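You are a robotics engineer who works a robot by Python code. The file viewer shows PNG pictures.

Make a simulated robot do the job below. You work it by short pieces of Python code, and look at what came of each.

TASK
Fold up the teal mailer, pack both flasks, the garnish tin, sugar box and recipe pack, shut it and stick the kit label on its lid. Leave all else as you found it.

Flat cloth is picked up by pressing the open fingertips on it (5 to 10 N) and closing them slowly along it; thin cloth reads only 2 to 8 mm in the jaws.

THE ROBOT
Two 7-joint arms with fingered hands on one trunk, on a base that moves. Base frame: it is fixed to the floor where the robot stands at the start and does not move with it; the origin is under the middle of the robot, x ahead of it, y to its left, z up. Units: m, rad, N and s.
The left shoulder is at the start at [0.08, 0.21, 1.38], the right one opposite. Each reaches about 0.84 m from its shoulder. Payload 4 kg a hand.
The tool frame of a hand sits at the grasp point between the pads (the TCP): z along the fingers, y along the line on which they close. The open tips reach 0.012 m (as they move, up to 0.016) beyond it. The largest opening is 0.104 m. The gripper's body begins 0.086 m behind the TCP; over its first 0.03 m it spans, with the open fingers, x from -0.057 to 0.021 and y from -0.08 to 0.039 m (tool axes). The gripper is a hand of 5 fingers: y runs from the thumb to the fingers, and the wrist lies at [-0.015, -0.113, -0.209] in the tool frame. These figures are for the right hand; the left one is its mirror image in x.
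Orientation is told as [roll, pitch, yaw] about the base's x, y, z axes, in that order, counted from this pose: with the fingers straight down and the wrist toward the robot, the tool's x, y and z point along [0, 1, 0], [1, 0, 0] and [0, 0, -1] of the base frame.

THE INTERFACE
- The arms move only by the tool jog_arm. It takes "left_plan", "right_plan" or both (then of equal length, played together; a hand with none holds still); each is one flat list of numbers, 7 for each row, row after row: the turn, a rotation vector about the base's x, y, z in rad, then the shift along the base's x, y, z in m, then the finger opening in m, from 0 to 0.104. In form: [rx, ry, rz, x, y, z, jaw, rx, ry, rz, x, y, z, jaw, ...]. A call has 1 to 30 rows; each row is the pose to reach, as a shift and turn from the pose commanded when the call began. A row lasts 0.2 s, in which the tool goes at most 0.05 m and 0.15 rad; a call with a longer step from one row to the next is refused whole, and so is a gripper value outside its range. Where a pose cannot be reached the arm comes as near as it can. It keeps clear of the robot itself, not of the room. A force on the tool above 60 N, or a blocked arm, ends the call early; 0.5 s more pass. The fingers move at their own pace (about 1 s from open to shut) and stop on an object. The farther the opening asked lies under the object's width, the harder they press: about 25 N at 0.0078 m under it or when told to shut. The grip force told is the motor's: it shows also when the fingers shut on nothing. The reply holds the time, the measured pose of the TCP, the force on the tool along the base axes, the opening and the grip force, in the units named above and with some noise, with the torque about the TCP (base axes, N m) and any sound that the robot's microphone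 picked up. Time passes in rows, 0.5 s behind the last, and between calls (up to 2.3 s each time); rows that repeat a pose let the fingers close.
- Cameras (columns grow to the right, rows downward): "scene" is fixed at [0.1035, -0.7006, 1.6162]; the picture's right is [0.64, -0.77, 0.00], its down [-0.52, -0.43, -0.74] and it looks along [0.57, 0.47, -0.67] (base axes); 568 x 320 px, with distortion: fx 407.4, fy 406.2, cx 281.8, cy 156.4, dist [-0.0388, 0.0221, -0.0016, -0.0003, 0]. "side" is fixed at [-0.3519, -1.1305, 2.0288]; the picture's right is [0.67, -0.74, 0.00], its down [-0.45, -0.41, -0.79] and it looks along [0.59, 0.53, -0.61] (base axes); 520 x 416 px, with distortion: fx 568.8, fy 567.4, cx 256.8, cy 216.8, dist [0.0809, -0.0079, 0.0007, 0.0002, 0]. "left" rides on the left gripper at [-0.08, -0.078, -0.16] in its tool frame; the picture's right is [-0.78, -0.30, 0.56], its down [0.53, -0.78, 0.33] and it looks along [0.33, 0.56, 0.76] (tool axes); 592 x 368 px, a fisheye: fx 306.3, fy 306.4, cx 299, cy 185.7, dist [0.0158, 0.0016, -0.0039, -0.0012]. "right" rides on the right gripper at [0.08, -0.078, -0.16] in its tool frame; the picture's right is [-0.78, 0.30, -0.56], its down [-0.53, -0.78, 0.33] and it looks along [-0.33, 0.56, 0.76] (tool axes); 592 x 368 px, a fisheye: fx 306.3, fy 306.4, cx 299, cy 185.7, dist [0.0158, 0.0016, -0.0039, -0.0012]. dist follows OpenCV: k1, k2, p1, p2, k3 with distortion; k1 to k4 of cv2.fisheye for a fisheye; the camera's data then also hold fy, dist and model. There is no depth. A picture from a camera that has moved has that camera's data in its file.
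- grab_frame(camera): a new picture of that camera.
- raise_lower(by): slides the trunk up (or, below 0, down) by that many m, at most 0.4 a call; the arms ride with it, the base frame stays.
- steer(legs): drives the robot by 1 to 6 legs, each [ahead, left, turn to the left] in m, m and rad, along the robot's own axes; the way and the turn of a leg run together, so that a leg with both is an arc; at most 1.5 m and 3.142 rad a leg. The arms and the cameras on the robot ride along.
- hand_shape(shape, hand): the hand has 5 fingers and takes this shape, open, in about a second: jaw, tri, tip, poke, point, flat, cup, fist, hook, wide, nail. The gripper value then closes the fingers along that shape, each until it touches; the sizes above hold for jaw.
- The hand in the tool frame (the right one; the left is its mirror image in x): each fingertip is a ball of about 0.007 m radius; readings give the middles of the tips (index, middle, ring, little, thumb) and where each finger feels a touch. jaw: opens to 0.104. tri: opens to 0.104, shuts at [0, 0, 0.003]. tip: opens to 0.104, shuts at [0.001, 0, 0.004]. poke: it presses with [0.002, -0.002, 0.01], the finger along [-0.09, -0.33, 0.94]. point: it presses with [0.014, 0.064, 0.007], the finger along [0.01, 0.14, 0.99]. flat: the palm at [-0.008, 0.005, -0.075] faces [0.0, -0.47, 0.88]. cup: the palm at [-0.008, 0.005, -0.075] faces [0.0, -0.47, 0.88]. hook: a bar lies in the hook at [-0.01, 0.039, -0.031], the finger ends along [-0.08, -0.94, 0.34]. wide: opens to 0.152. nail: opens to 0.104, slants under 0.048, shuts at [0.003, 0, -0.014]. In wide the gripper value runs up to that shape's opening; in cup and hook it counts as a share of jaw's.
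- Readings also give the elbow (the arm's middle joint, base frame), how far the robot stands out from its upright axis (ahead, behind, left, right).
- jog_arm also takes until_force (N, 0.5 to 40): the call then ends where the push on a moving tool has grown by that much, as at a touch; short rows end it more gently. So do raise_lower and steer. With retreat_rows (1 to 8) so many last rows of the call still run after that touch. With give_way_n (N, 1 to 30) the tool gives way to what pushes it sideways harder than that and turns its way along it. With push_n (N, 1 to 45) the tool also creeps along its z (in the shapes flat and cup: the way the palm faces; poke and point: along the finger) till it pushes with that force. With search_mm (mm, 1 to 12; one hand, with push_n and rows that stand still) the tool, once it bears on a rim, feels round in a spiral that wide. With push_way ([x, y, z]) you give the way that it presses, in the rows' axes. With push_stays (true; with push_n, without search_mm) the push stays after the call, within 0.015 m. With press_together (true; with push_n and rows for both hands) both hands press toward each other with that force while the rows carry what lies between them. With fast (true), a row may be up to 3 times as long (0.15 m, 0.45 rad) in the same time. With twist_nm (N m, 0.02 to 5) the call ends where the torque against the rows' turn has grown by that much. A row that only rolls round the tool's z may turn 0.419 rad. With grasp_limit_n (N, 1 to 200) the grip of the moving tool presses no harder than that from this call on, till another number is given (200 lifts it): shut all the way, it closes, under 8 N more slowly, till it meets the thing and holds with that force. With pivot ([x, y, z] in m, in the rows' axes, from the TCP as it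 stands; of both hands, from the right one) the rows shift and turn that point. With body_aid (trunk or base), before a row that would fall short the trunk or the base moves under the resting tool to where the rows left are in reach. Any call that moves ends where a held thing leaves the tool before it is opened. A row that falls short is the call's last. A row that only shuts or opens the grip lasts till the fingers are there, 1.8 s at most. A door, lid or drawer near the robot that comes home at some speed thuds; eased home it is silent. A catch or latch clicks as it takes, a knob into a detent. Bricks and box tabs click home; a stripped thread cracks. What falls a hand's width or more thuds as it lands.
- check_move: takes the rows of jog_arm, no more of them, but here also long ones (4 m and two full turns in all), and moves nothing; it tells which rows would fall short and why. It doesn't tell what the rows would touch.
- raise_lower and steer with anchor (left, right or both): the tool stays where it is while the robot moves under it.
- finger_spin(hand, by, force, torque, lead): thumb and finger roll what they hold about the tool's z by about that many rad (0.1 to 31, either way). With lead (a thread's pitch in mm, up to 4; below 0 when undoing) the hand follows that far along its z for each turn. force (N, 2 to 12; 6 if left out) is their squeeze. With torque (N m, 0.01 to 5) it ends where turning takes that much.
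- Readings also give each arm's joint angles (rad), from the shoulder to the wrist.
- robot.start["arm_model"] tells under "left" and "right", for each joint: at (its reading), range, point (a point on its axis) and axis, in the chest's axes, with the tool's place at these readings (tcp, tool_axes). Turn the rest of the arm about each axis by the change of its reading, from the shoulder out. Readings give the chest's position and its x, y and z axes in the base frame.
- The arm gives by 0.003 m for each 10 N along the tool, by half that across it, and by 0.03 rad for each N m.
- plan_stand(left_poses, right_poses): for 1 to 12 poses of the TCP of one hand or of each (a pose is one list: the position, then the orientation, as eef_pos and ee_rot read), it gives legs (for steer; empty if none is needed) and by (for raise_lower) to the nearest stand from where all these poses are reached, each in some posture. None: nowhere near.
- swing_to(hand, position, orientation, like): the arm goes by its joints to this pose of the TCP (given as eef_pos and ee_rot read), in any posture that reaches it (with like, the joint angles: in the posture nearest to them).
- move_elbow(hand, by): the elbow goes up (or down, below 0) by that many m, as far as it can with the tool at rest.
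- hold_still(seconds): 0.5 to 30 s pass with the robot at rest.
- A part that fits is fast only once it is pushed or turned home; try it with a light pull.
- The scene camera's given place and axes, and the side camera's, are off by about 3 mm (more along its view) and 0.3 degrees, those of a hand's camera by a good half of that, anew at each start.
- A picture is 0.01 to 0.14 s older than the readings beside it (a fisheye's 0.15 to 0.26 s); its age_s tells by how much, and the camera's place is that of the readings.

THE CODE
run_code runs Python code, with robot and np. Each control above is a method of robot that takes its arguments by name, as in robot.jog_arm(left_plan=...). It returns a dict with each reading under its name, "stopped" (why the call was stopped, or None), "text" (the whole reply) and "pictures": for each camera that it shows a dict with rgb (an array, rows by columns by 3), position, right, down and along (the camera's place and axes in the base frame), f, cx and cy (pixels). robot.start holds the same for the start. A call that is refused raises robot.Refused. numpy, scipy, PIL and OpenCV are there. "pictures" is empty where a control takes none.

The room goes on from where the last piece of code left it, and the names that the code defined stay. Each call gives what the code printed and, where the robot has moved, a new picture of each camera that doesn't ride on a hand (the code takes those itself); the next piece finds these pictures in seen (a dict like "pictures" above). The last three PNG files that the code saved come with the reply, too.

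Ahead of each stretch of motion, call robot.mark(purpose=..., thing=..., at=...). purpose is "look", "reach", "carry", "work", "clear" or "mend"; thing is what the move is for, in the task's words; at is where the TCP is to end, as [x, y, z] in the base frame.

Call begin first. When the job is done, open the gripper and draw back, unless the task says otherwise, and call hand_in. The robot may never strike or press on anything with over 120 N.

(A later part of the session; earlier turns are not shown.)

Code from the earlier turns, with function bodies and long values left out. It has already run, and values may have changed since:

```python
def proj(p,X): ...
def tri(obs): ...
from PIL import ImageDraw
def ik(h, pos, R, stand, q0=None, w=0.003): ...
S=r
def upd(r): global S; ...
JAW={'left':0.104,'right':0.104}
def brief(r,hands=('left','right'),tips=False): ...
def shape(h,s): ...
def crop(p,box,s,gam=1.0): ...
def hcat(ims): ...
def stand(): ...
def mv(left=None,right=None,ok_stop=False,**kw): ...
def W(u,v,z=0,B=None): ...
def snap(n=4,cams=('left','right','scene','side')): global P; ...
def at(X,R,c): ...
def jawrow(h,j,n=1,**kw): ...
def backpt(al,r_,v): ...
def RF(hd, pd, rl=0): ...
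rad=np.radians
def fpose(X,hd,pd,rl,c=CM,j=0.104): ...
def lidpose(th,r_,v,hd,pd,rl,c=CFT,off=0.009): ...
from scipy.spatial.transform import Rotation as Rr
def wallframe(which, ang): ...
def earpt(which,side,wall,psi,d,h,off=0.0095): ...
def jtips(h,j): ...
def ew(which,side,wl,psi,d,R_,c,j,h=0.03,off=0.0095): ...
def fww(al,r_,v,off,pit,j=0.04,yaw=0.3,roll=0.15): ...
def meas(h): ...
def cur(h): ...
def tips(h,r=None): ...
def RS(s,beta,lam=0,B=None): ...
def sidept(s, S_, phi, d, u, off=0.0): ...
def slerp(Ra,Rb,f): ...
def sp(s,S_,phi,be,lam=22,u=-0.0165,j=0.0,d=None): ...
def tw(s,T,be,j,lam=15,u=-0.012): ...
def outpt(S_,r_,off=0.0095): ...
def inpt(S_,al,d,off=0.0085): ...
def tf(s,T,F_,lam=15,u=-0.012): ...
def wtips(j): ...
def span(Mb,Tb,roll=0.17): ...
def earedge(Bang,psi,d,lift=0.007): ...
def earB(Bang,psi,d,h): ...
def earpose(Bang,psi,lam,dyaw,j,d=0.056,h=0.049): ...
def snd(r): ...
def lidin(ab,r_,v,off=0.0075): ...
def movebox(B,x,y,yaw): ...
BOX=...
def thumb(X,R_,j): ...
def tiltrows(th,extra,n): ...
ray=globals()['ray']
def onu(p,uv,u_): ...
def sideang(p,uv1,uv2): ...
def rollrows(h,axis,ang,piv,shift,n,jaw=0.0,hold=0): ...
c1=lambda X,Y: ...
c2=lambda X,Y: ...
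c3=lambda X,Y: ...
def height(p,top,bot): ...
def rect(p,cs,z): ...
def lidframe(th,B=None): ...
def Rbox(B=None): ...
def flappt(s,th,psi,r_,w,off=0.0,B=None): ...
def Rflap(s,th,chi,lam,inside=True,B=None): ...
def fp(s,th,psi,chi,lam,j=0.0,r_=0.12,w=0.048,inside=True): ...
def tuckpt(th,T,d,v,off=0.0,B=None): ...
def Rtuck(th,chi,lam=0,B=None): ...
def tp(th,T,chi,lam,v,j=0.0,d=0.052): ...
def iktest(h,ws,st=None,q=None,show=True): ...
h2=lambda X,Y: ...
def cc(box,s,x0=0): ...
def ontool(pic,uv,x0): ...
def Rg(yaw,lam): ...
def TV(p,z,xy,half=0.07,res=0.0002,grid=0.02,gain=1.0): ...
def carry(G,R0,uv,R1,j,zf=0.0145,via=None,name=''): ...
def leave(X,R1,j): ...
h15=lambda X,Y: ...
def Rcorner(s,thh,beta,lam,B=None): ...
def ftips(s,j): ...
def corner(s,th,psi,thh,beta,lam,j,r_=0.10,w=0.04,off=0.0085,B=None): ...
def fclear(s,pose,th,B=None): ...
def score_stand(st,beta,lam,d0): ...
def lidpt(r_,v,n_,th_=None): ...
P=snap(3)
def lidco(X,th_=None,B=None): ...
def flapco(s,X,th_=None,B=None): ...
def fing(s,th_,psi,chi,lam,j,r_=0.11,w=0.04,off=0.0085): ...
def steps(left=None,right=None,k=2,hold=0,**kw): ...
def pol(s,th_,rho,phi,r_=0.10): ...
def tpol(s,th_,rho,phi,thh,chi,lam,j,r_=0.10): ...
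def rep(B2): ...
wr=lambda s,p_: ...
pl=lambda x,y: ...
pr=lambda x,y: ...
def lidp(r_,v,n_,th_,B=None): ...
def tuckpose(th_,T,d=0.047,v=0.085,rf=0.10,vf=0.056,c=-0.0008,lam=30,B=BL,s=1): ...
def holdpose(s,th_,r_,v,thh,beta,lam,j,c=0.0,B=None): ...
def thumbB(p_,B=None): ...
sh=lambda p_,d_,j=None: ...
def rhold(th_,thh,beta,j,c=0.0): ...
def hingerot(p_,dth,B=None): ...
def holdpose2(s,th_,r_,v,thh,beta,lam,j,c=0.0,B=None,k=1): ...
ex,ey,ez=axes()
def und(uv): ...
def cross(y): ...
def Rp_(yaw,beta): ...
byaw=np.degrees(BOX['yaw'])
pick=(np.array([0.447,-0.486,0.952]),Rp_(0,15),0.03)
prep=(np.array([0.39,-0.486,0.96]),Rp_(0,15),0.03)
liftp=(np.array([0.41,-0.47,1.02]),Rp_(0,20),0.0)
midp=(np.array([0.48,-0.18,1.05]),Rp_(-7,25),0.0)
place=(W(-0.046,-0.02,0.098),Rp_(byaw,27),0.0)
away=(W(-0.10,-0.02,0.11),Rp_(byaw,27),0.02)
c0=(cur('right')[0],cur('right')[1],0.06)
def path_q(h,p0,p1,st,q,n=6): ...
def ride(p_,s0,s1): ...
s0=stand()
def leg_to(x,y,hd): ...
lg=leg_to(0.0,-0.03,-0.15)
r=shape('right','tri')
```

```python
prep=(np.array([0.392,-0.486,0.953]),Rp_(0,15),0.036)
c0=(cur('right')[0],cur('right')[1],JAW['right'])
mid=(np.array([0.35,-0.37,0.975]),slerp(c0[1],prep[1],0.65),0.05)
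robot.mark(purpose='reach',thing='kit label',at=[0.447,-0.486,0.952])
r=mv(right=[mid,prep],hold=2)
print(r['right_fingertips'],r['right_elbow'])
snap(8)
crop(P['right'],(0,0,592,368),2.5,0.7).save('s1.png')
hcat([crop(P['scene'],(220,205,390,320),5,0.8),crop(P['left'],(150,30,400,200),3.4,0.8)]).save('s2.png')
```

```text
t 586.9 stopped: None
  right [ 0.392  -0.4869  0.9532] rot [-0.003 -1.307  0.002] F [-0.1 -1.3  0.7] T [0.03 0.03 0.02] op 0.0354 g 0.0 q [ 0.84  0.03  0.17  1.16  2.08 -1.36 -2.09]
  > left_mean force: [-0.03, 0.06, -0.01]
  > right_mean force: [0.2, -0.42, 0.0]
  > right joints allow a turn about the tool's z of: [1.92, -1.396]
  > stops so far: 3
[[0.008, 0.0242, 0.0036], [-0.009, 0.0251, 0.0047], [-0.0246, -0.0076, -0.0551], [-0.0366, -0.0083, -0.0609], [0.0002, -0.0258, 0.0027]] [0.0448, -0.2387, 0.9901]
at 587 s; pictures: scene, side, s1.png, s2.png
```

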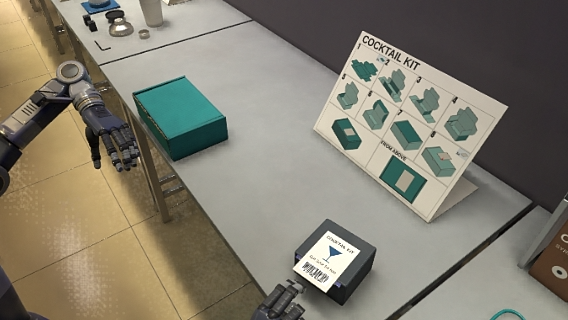

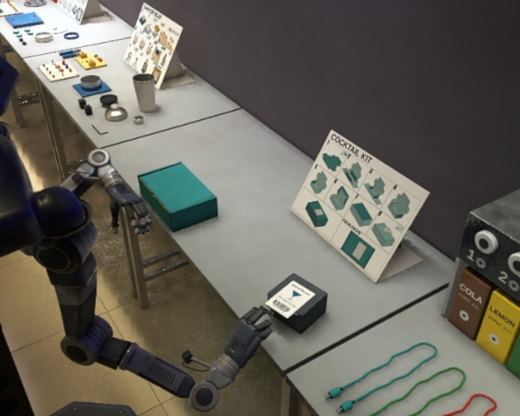

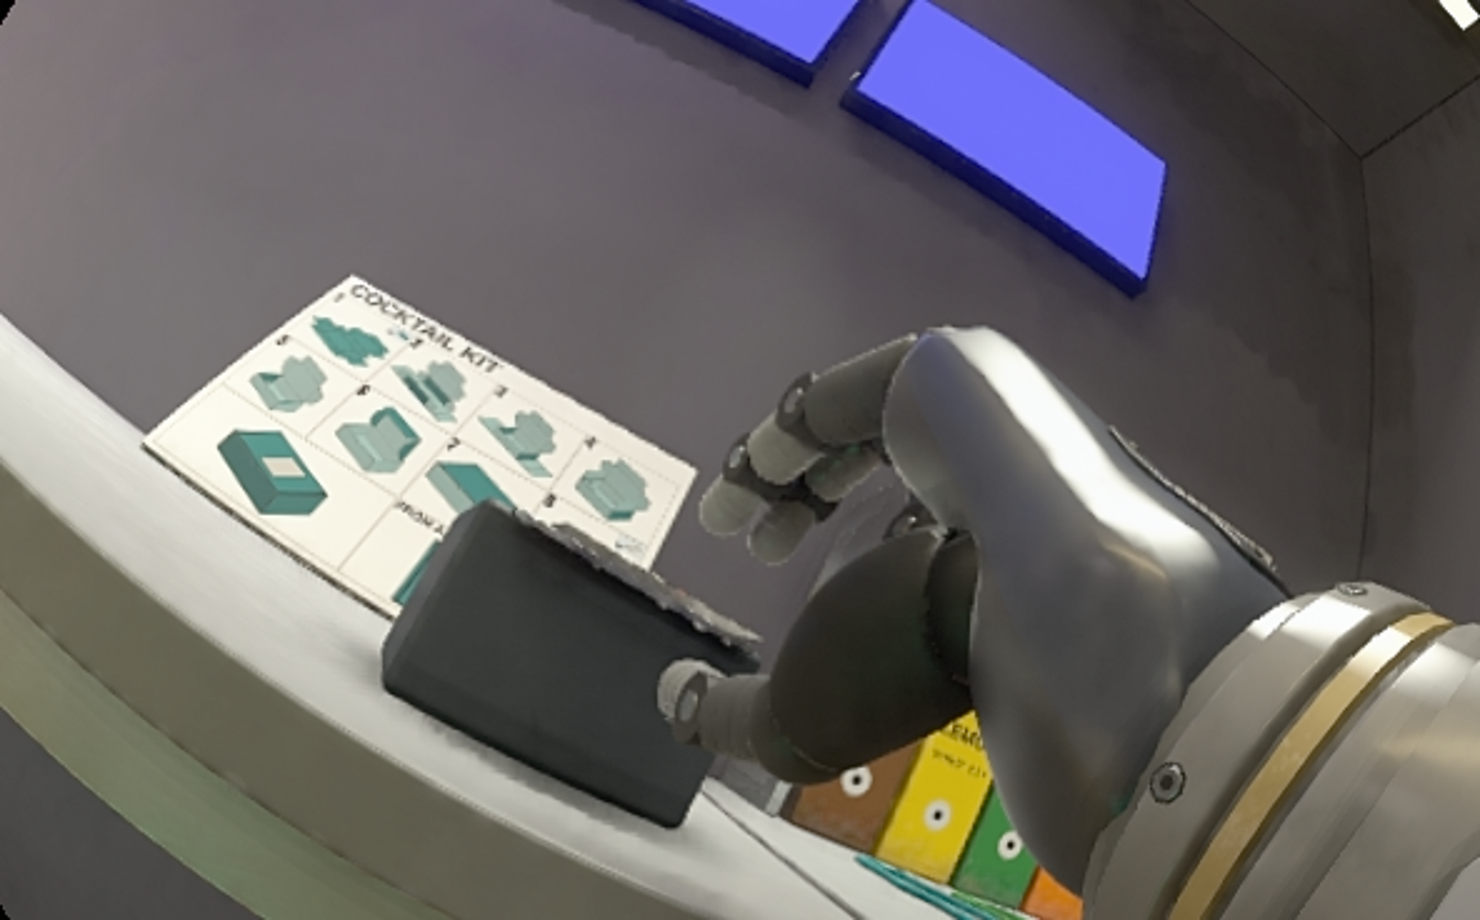

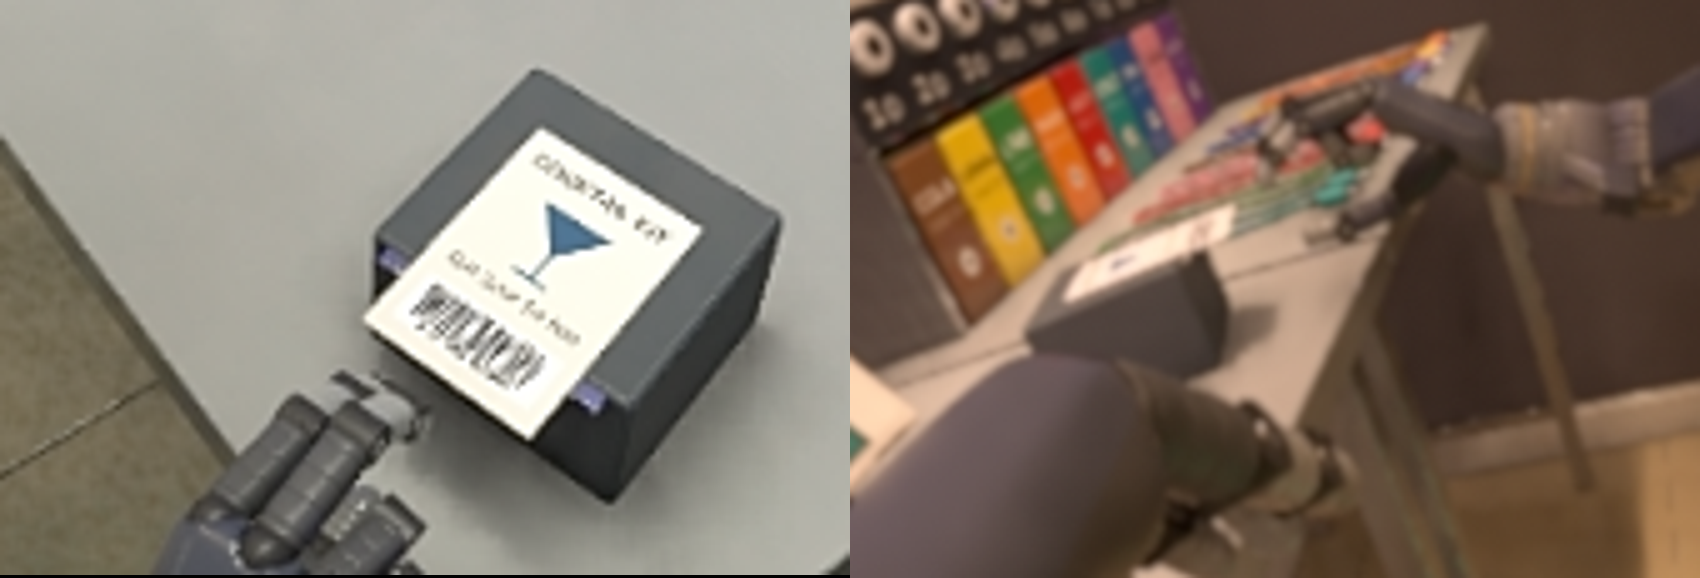

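```python
def marked(p,box,s,pts,gam=0.7,lines=()):
    im=crop(p,box,s,gam); d=ImageDraw.Draw(im)
    for X in pts:
        uv=(proj(p,np.array([X]))[0]-box[:2]+.5)*s-.5; d.ellipse([uv[0]-3,uv[1]-3,uv[0]+3,uv[1]+3],outline=(255,0,0))
    for poly in lines:
        poly=np.array(poly); q_=np.concatenate([np.linspace(poly[i],poly[(i+1)%len(poly)],8) for i in range(len(poly))]); uv=(proj(p,q_)-box[:2]+.5)*s-.5
        d.line([tuple(x) for x in uv],fill=(255,60,60),width=1)
    return im
px=lambda x,y,box,s:(box[0]+(x+.5)/s-.5,box[1]+(y+.5)/s-.5)
lab=[(0.436,-0.448,0.952),(0.549,-0.448,0.952),(0.549,-0.524,0.952),(0.436,-0.524,0.952)]
tp_=tips('right')
hcat([marked(P['right'],(140,170,340,340),5,[tp_[0],tp_[1],tp_[4]],0.6,[lab]),marked(P['scene'],(250,210,380,320),7.7,[tp_[0],tp_[1],tp_[4]],0.8,[lab])]).save('s1.png')
sb=(220,205,390,320); rb=(0,0,592,368)
for a_,b_ in (((365,321),(566,521)),((531,440),(765,638))):
    print(tri([(P['scene'],px(*a_,sb,5)),(P['right'],px(*b_,rb,2.5))]))
```

```text
(array([ 0.4388, -0.4466,  0.9568]), [0.0, 0.0])
(array([ 0.438 , -0.522 ,  0.9573]), [0.0003, 0.0003])
at 587 s; pictures: none, as the robot has not moved
```

```python
lab=[(0.4385,-0.4466,0.957),(0.5515,-0.4466,0.957),(0.5515,-0.522,0.957),(0.438,-0.522,0.957)]
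hcat([marked(P['right'],(140,170,340,340),4.5,[tp_[0],tp_[1],tp_[4]],0.6,[lab]),marked(P['scene'],(250,210,380,320),6.9,[tp_[0],tp_[1],tp_[4]],0.8,[lab])]).save('s3.png')
crop(P['right'],(180,190,320,280),10,0.55).save('s2.png')
```

```text
at 587 s; pictures: s3.png, s2.png
```

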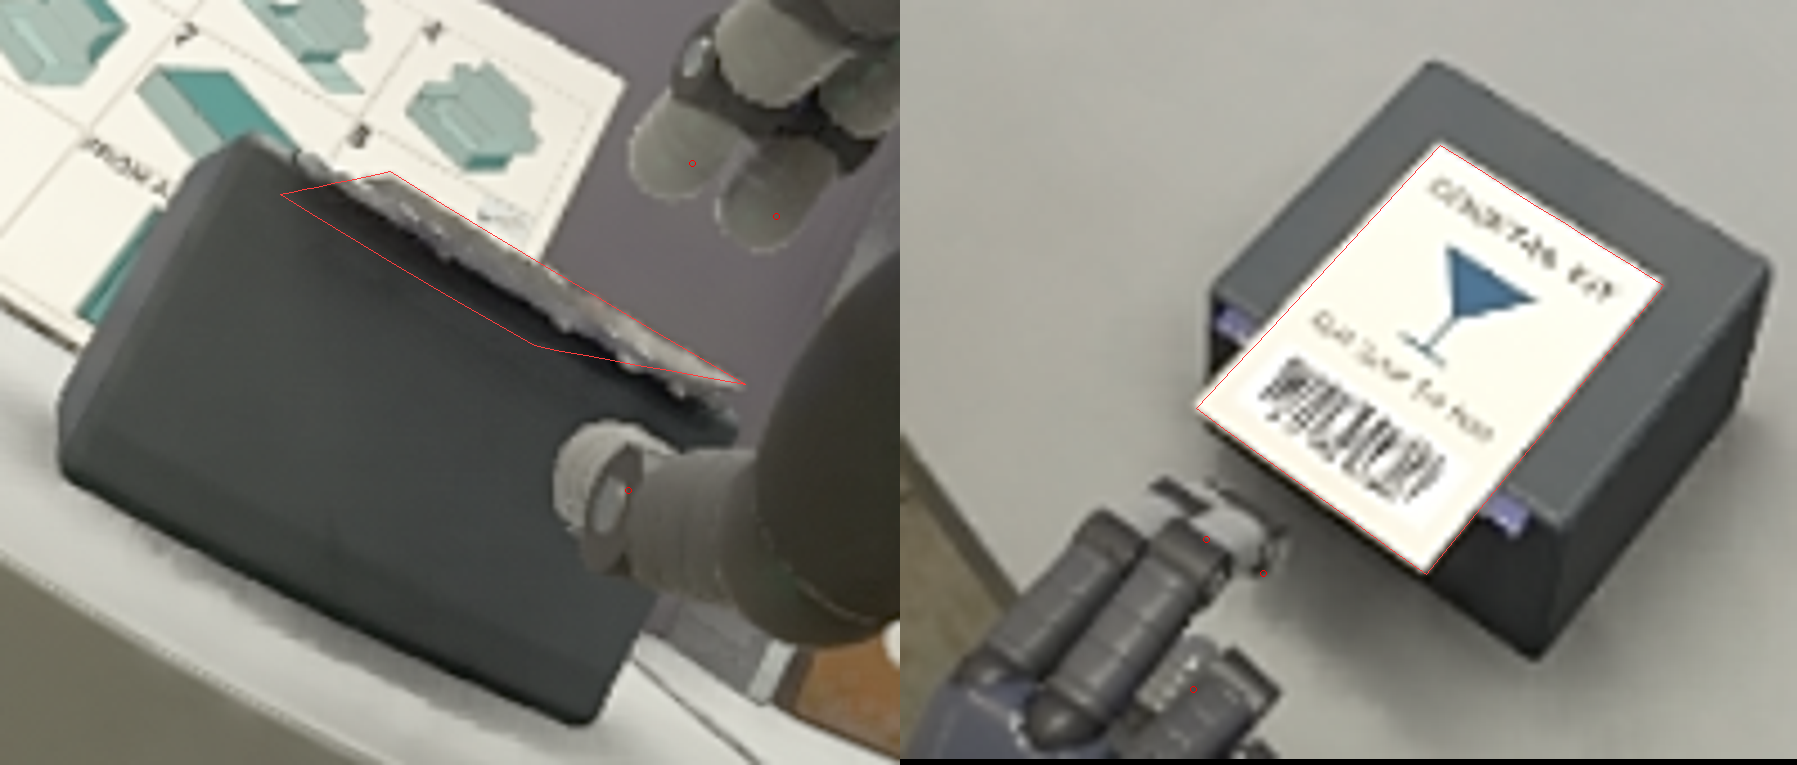

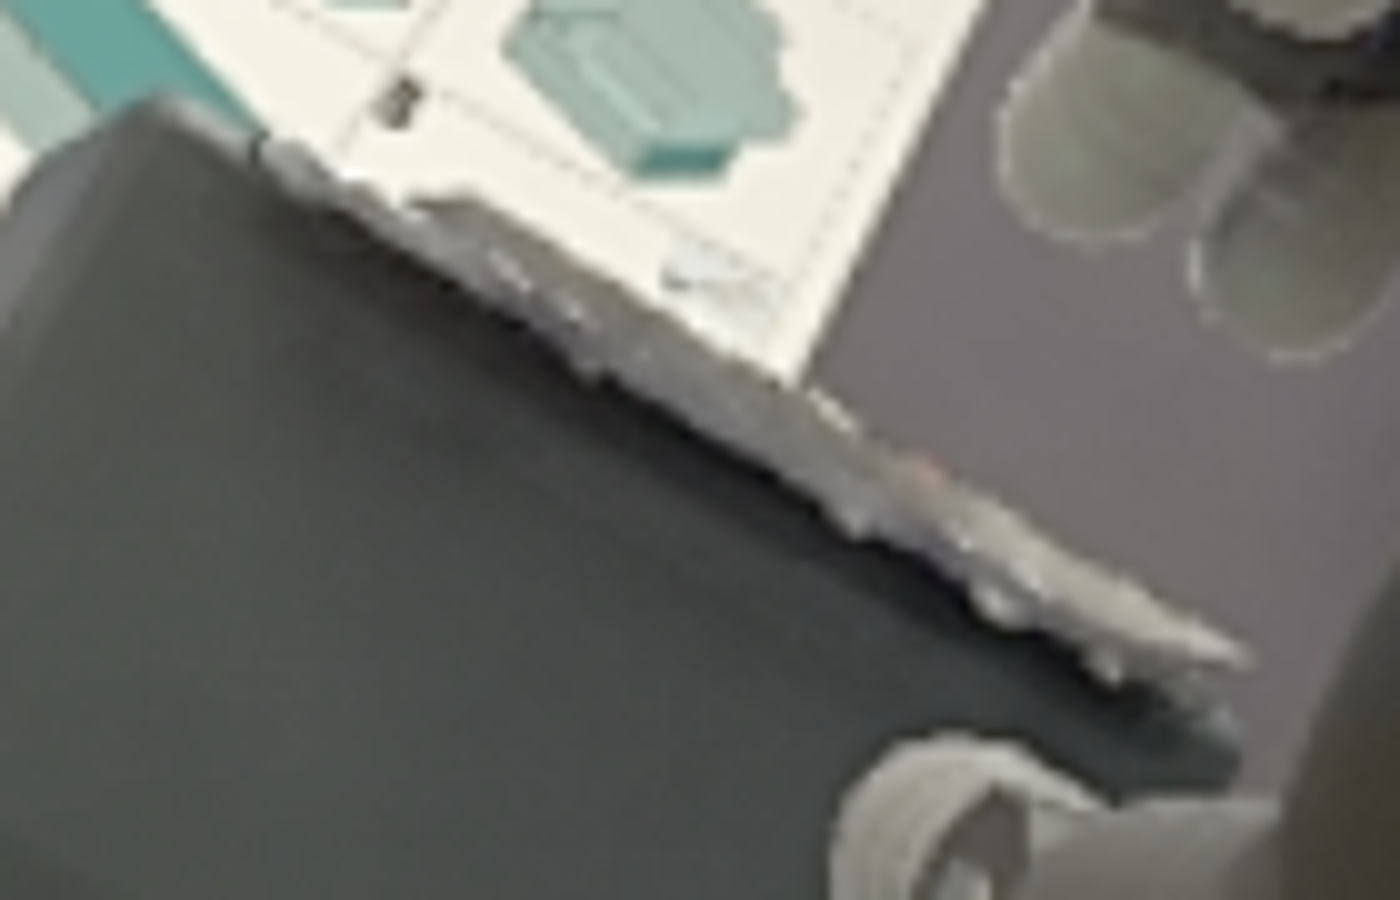

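```python
pick=(np.array([0.4455,-0.486,0.957]),Rp_(0,10),0.024)
robot.mark(purpose='reach',thing='kit label',at=pick[0].tolist())
r=steps(right=[(np.array([0.43,-0.486,0.9565]),Rp_(0,11),0.028),pick],k=[2,2])
r=jawrow('right',0.0,n=3,grasp_limit_n=8); print(r['right_fingertips'],snd(r))
r=upd(robot.hold_still(seconds=0.5)); brief(r,('right',),True)
snap(6)
tp_=tips('right')
hcat([marked(P['right'],(140,150,360,340),4.5,[tp_[0],tp_[1],tp_[4]],0.6,[lab]),marked(P['scene'],(250,210,380,320),6.9,[tp_[0],tp_[1],tp_[4]],0.8,[lab])]).save('s1.png')
crop(P['left'],(200,40,340,140),8,0.8).save('s2.png')
```

```text
t 588.2 stopped: None
  right [ 0.4456 -0.4854  0.9568] rot [-0.002 -1.393  0.005] F [ 0.9  0.2 -0.1] T [-0.02  0.01  0.  ] op 0.0251 g 0.0 q [ 0.73  0.15  0.12  0.99  2.24 -1.32 -2.24]
  > right joints allow a turn about the tool's z of: [1.745, -1.222]
  > stops so far: 3
t 590.7 stopped: None
  right [ 0.4446 -0.4856  0.9561] rot [-0.005 -1.397  0.009] F [-0.5  1.2  2.1] T [-0.01  0.01  0.02] op 0.0003 g 8.2 q [ 0.73  0.15  0.12  0.98  2.24 -1.32 -2.25]
  > left_mean force: [-0.01, 0.04, 0.05]
  > right_mean force: [-0.18, 0.32, 0.57]
  > right_touch: [[0.0077, -0.0001, 0.0055], [-0.009, 0.0003, 0.0047], -, -, [0.0002, -0.0024, 0.0014]]
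  > right joints allow a turn about the tool's z of: [1.745, -1.222]
  > stops so far: 3
[[0.0079, 0.0048, 0.0041], [-0.0095, 0.0052, 0.0039], [-0.025, -0.0068, -0.0644], [-0.0363, -0.0063, -0.0702], [0.0003, -0.0066, 0.0033]] []
t 591.2 stopped: None
  right [ 0.4446 -0.4857  0.9562] rot [-0.007 -1.396  0.008] F [-0.3  2.2  1. ] T [-0.02 -0.01  0.  ] op 0.0003 g 7.9 q [ 0.73  0.15  0.12  0.98  2.24 -1.32 -2.25]
    tips [[0.0079, 0.0048, 0.0041], [-0.0095, 0.0052, 0.0039], [-0.0247, -0.0046, -0.0646], [-0.0361, -0.006, -0.0713], [0.0003, -0.0066, 0.0033]]
  > left_mean force: [0.29, 0.13, 0.02]
  > right_mean force: [-0.46, 1.87, 1.03]
  > right_touch: [[0.0077, 0.0004, 0.0055], [-0.009, 0.0004, 0.0051], -, -, [-0.0001, -0.002, 0.002]]
  > stops so far: 3
at 591 s; pictures: scene, side, s1.png, s2.png
```

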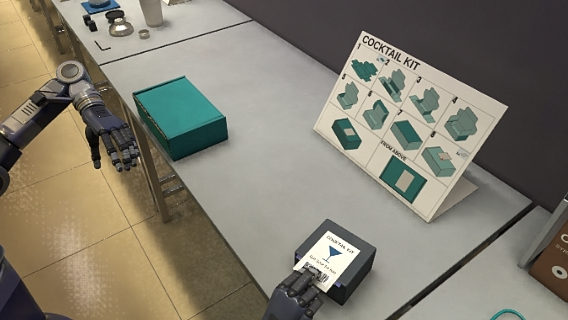

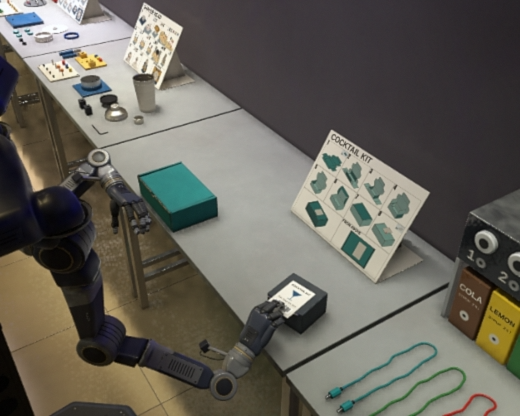

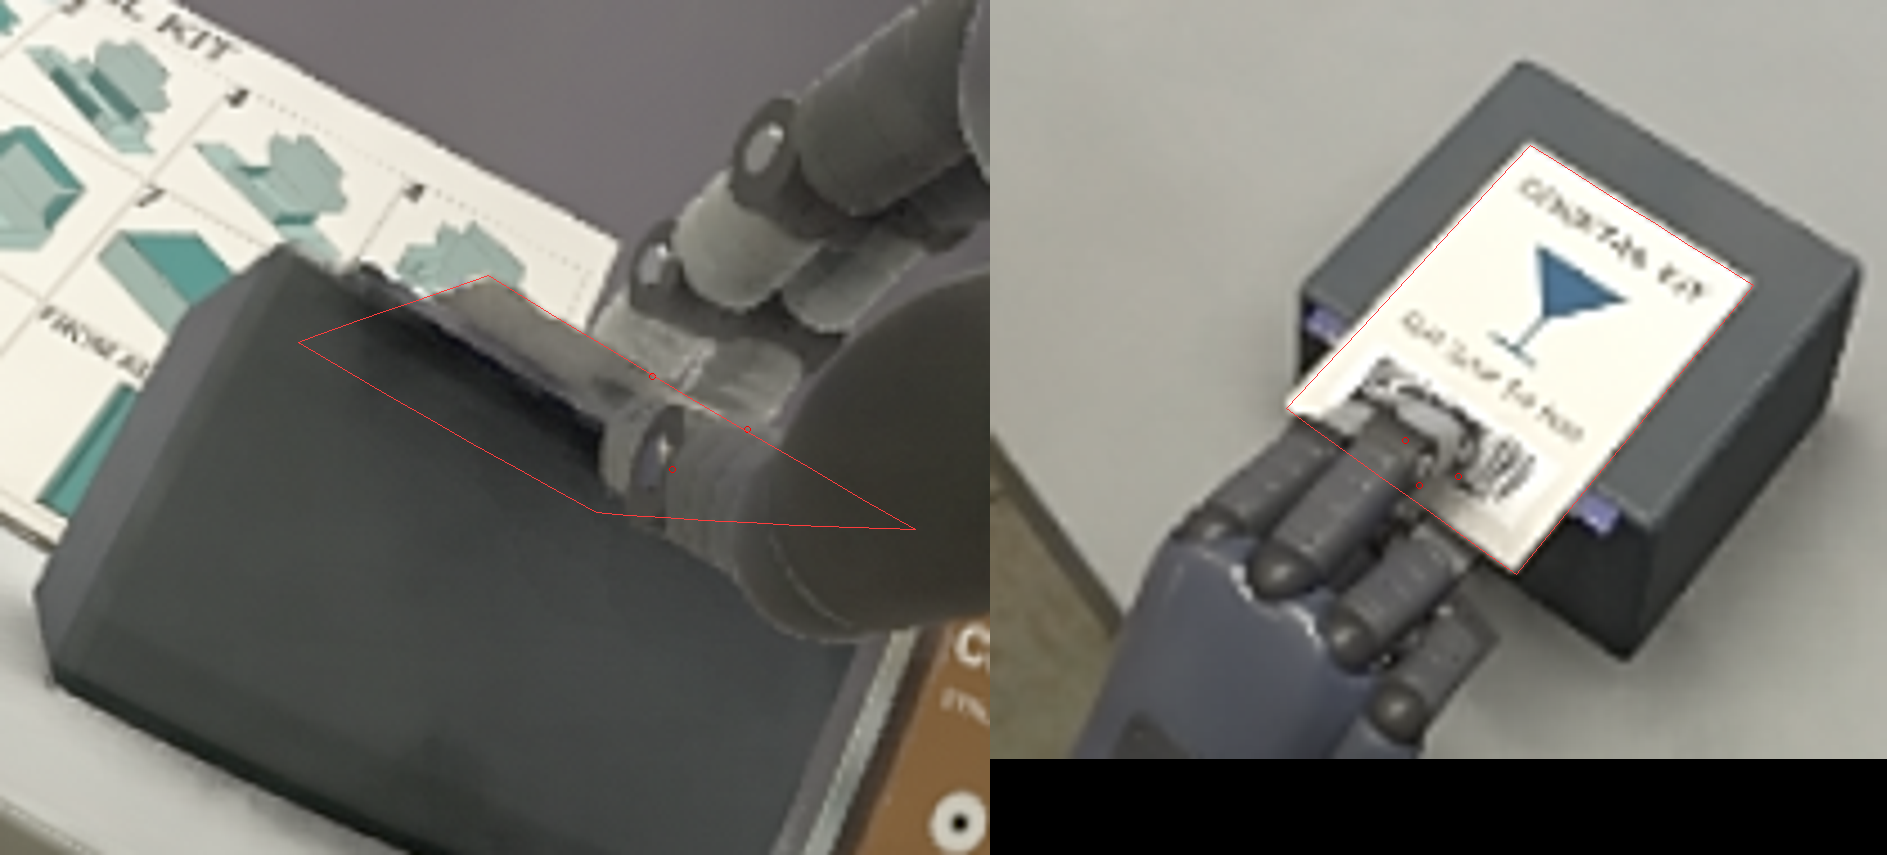

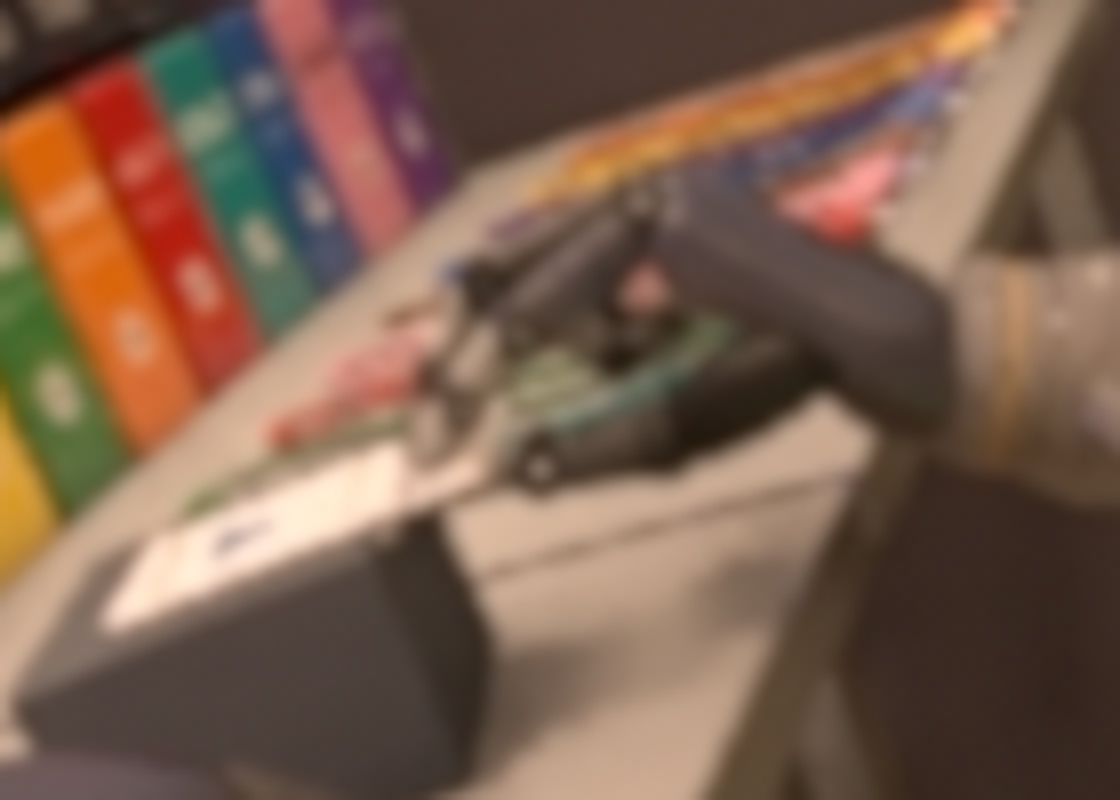

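```python
cr=(cur('right')[0],cur('right')[1],0.0)
Rw=[sh(cr,np.array([-0.004,0,0.006])),sh(cr,np.array([-0.016,0,0.028]))]
robot.mark(purpose='carry',thing='kit label, off the dispenser',at=Rw[-1][0].tolist())
r=steps(right=Rw,k=[3,5],hold=2,until_force=6); print(snd(r))
snap(6)
tp_=tips('right')
hcat([marked(P['right'],(140,150,360,340),4.5,[tp_[0],tp_[1],tp_[4]],0.6,[]),marked(P['scene'],(250,200,380,320),6.9,[tp_[0],tp_[1],tp_[4]],0.8,[lab])]).save('s1.png')
crop(P['left'],(200,30,340,140),8,0.8).save('s2.png')
```

```text
t 593.3 stopped: None
  right [ 0.4278 -0.4863  0.984 ] rot [-0.003 -1.393  0.006] F [-0.3  0.1 -1.5] T [-0.01  0.01 -0.02] op 0.0003 g 7.9 q [ 0.75  0.09  0.13  1.14  2.2  -1.29 -2.14]
  > left_mean force: [0.12, -0.27, -0.24]
  > right_mean force: [0.23, 0.02, 0.22]
  > right_touch: [[0.0084, -0.0001, 0.0037], [-0.0084, -0.0012, 0.0044], -, -, [-0.0005, -0.0006, 0.0026]]
  > right joints allow a turn about the tool's z of: [1.745, -1.396]
  > stops so far: 3
[]
at 593 s; pictures: scene, side, s1.png, s2.png
```

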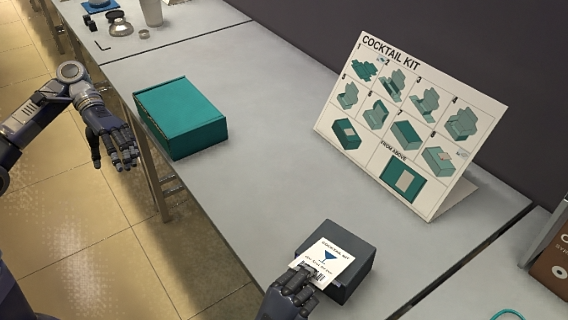

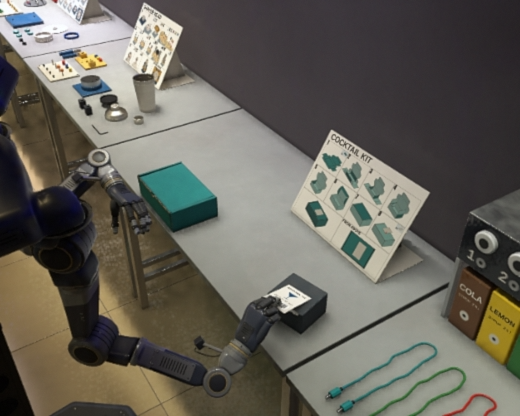

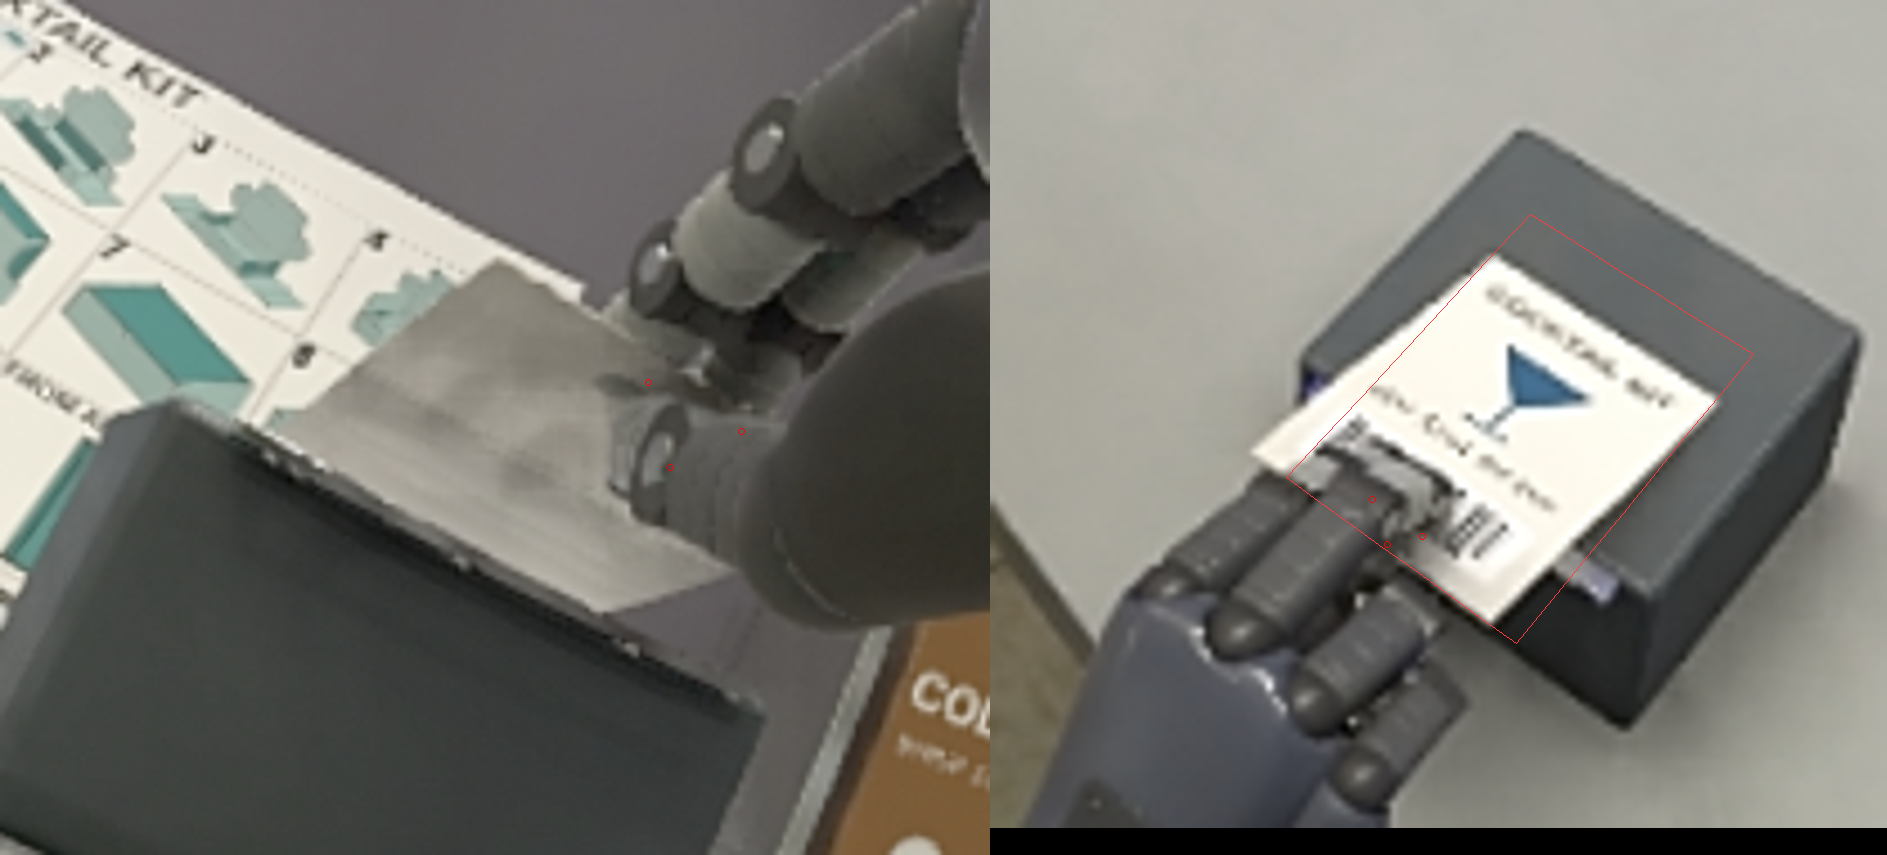

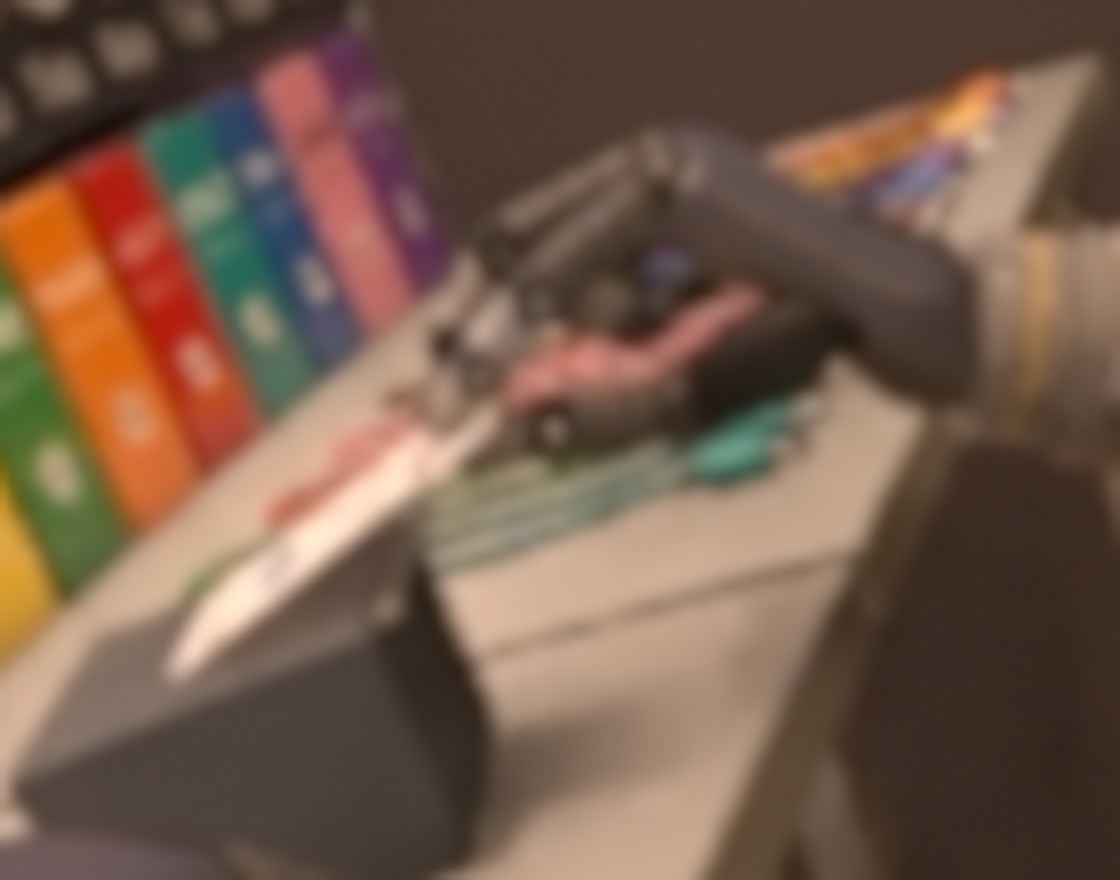

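```python
pR,RR_=meas('right'); p=P['right']
for q_ in ((625,495),(660,528),(700,560),(760,600),(820,627),(900,620),(985,598)):
    v=RR_.T@ray(p,px(*q_,(140,150),4.5))[0]; o=RR_.T@(p['position']-pR)
    print(q_,[np.round((o+v*(x0-o[0])/v[0])[1:],4) for x0 in (0.0,0.008)])
r=shape('left','poke')
stA=stand(); stB=(0.097,0.25,-0.26,stA[3])
cpk=np.array([-0.002,-0.002,0.01])
RLp=Rcorner(1,0,55,22)
preL=(at(W(0.035,0.06,0.15),RLp,cpk),RLp,JAW['left'])
LA_=ride(preL,stB,stA); print(LA_[0],wr(1,LA_))
cl_=(cur('left')[0],cur('left')[1],JAW['left'])
Lw=[(np.array([0.43,0.01,1.04]),slerp(cl_[1],LA_[1],0.4),JAW['left']),LA_]
Rw=[(np.array([0.42,-0.475,1.03]),Rp_(0,12),0.0),(np.array([0.42,-0.42,1.06]),Rp_(-3,20),0.0)]
robot.mark(purpose='carry',thing='kit label',at=Rw[-1][0].tolist())
r=mv(left=Lw,right=Rw,hold=2)
snap(6)
tp_=tips('right')
hcat([marked(P['right'],(140,150,360,340),4.5,[tp_[0],tp_[1],tp_[4]],0.6,[]),crop(P['scene'],(200,150,380,320),5,0.8)]).save('s1.png')
crop(P['left'],(0,0,592,368),2.5,0.8).save('s2.png')
```

```text
(625, 495) [array([-0.009 ,  0.0149]), array([-0.0157, -0.0022])]
(660, 528) [array([-0.0163,  0.0007]), array([-0.0223, -0.015 ])]
(700, 560) [array([-0.0227, -0.0127]), array([-0.0281, -0.0271])]
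(760, 600) [array([-0.0297, -0.0292]), array([-0.0344, -0.042 ])]
(820, 627) [array([-0.0341, -0.0423]), array([-0.0384, -0.0538])]
(900, 620) [array([-0.0344, -0.0553]), array([-0.0386, -0.0655])]
(985, 598) [array([-0.0333, -0.0669]), array([-0.0376, -0.0759])]
poke 0.0 [[-0.0008, 0.0077, 0.0049], [0.0097, -0.0034, -0.0423], [0.0257, -0.0065, -0.0517], [0.0373, -0.0077, -0.0574], [-0.0115, 0.0007, -0.0392]]
[ 0.5887 -0.0372  1.0424] [0.5573 0.1773 1.1409]
t 597.1 stopped: None
  left [ 0.5892 -0.0371  1.0436] rot [ 0.385 -0.616 -1.724] F [-0.2  1.  -0.5] T [ 0.   -0.03  0.01] op 0.0 g 0.2 q [ 0.38  0.66 -0.34  1.21  1.46 -1.4  -1.56]
  right [ 0.4203 -0.4202  1.0613] rot [ 0.    -1.231 -0.054] F [ 0.9  0.1 -1.3] T [-0.03  0.   -0.01] op 0.0003 g 8.0 q [ 0.67 -0.2   0.06  1.78  1.98 -0.87 -1.83]
  > left_mean force: [0.92, -0.34, -0.1]
  > right_mean force: [-0.19, 0.08, 0.2]
  > right_touch: [[0.0081, -0.0014, 0.0019], [-0.0091, -0.0013, 0.0034], -, -, [-0.001, -0.0012, 0.0031]]
  > left joints allow a turn about the tool's z of: [1.92, -3.316]
  > right joints allow a turn about the tool's z of: [2.269, -5.061]
  > stops so far: 3
at 597 s; pictures: scene, side, s1.png, s2.png
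```

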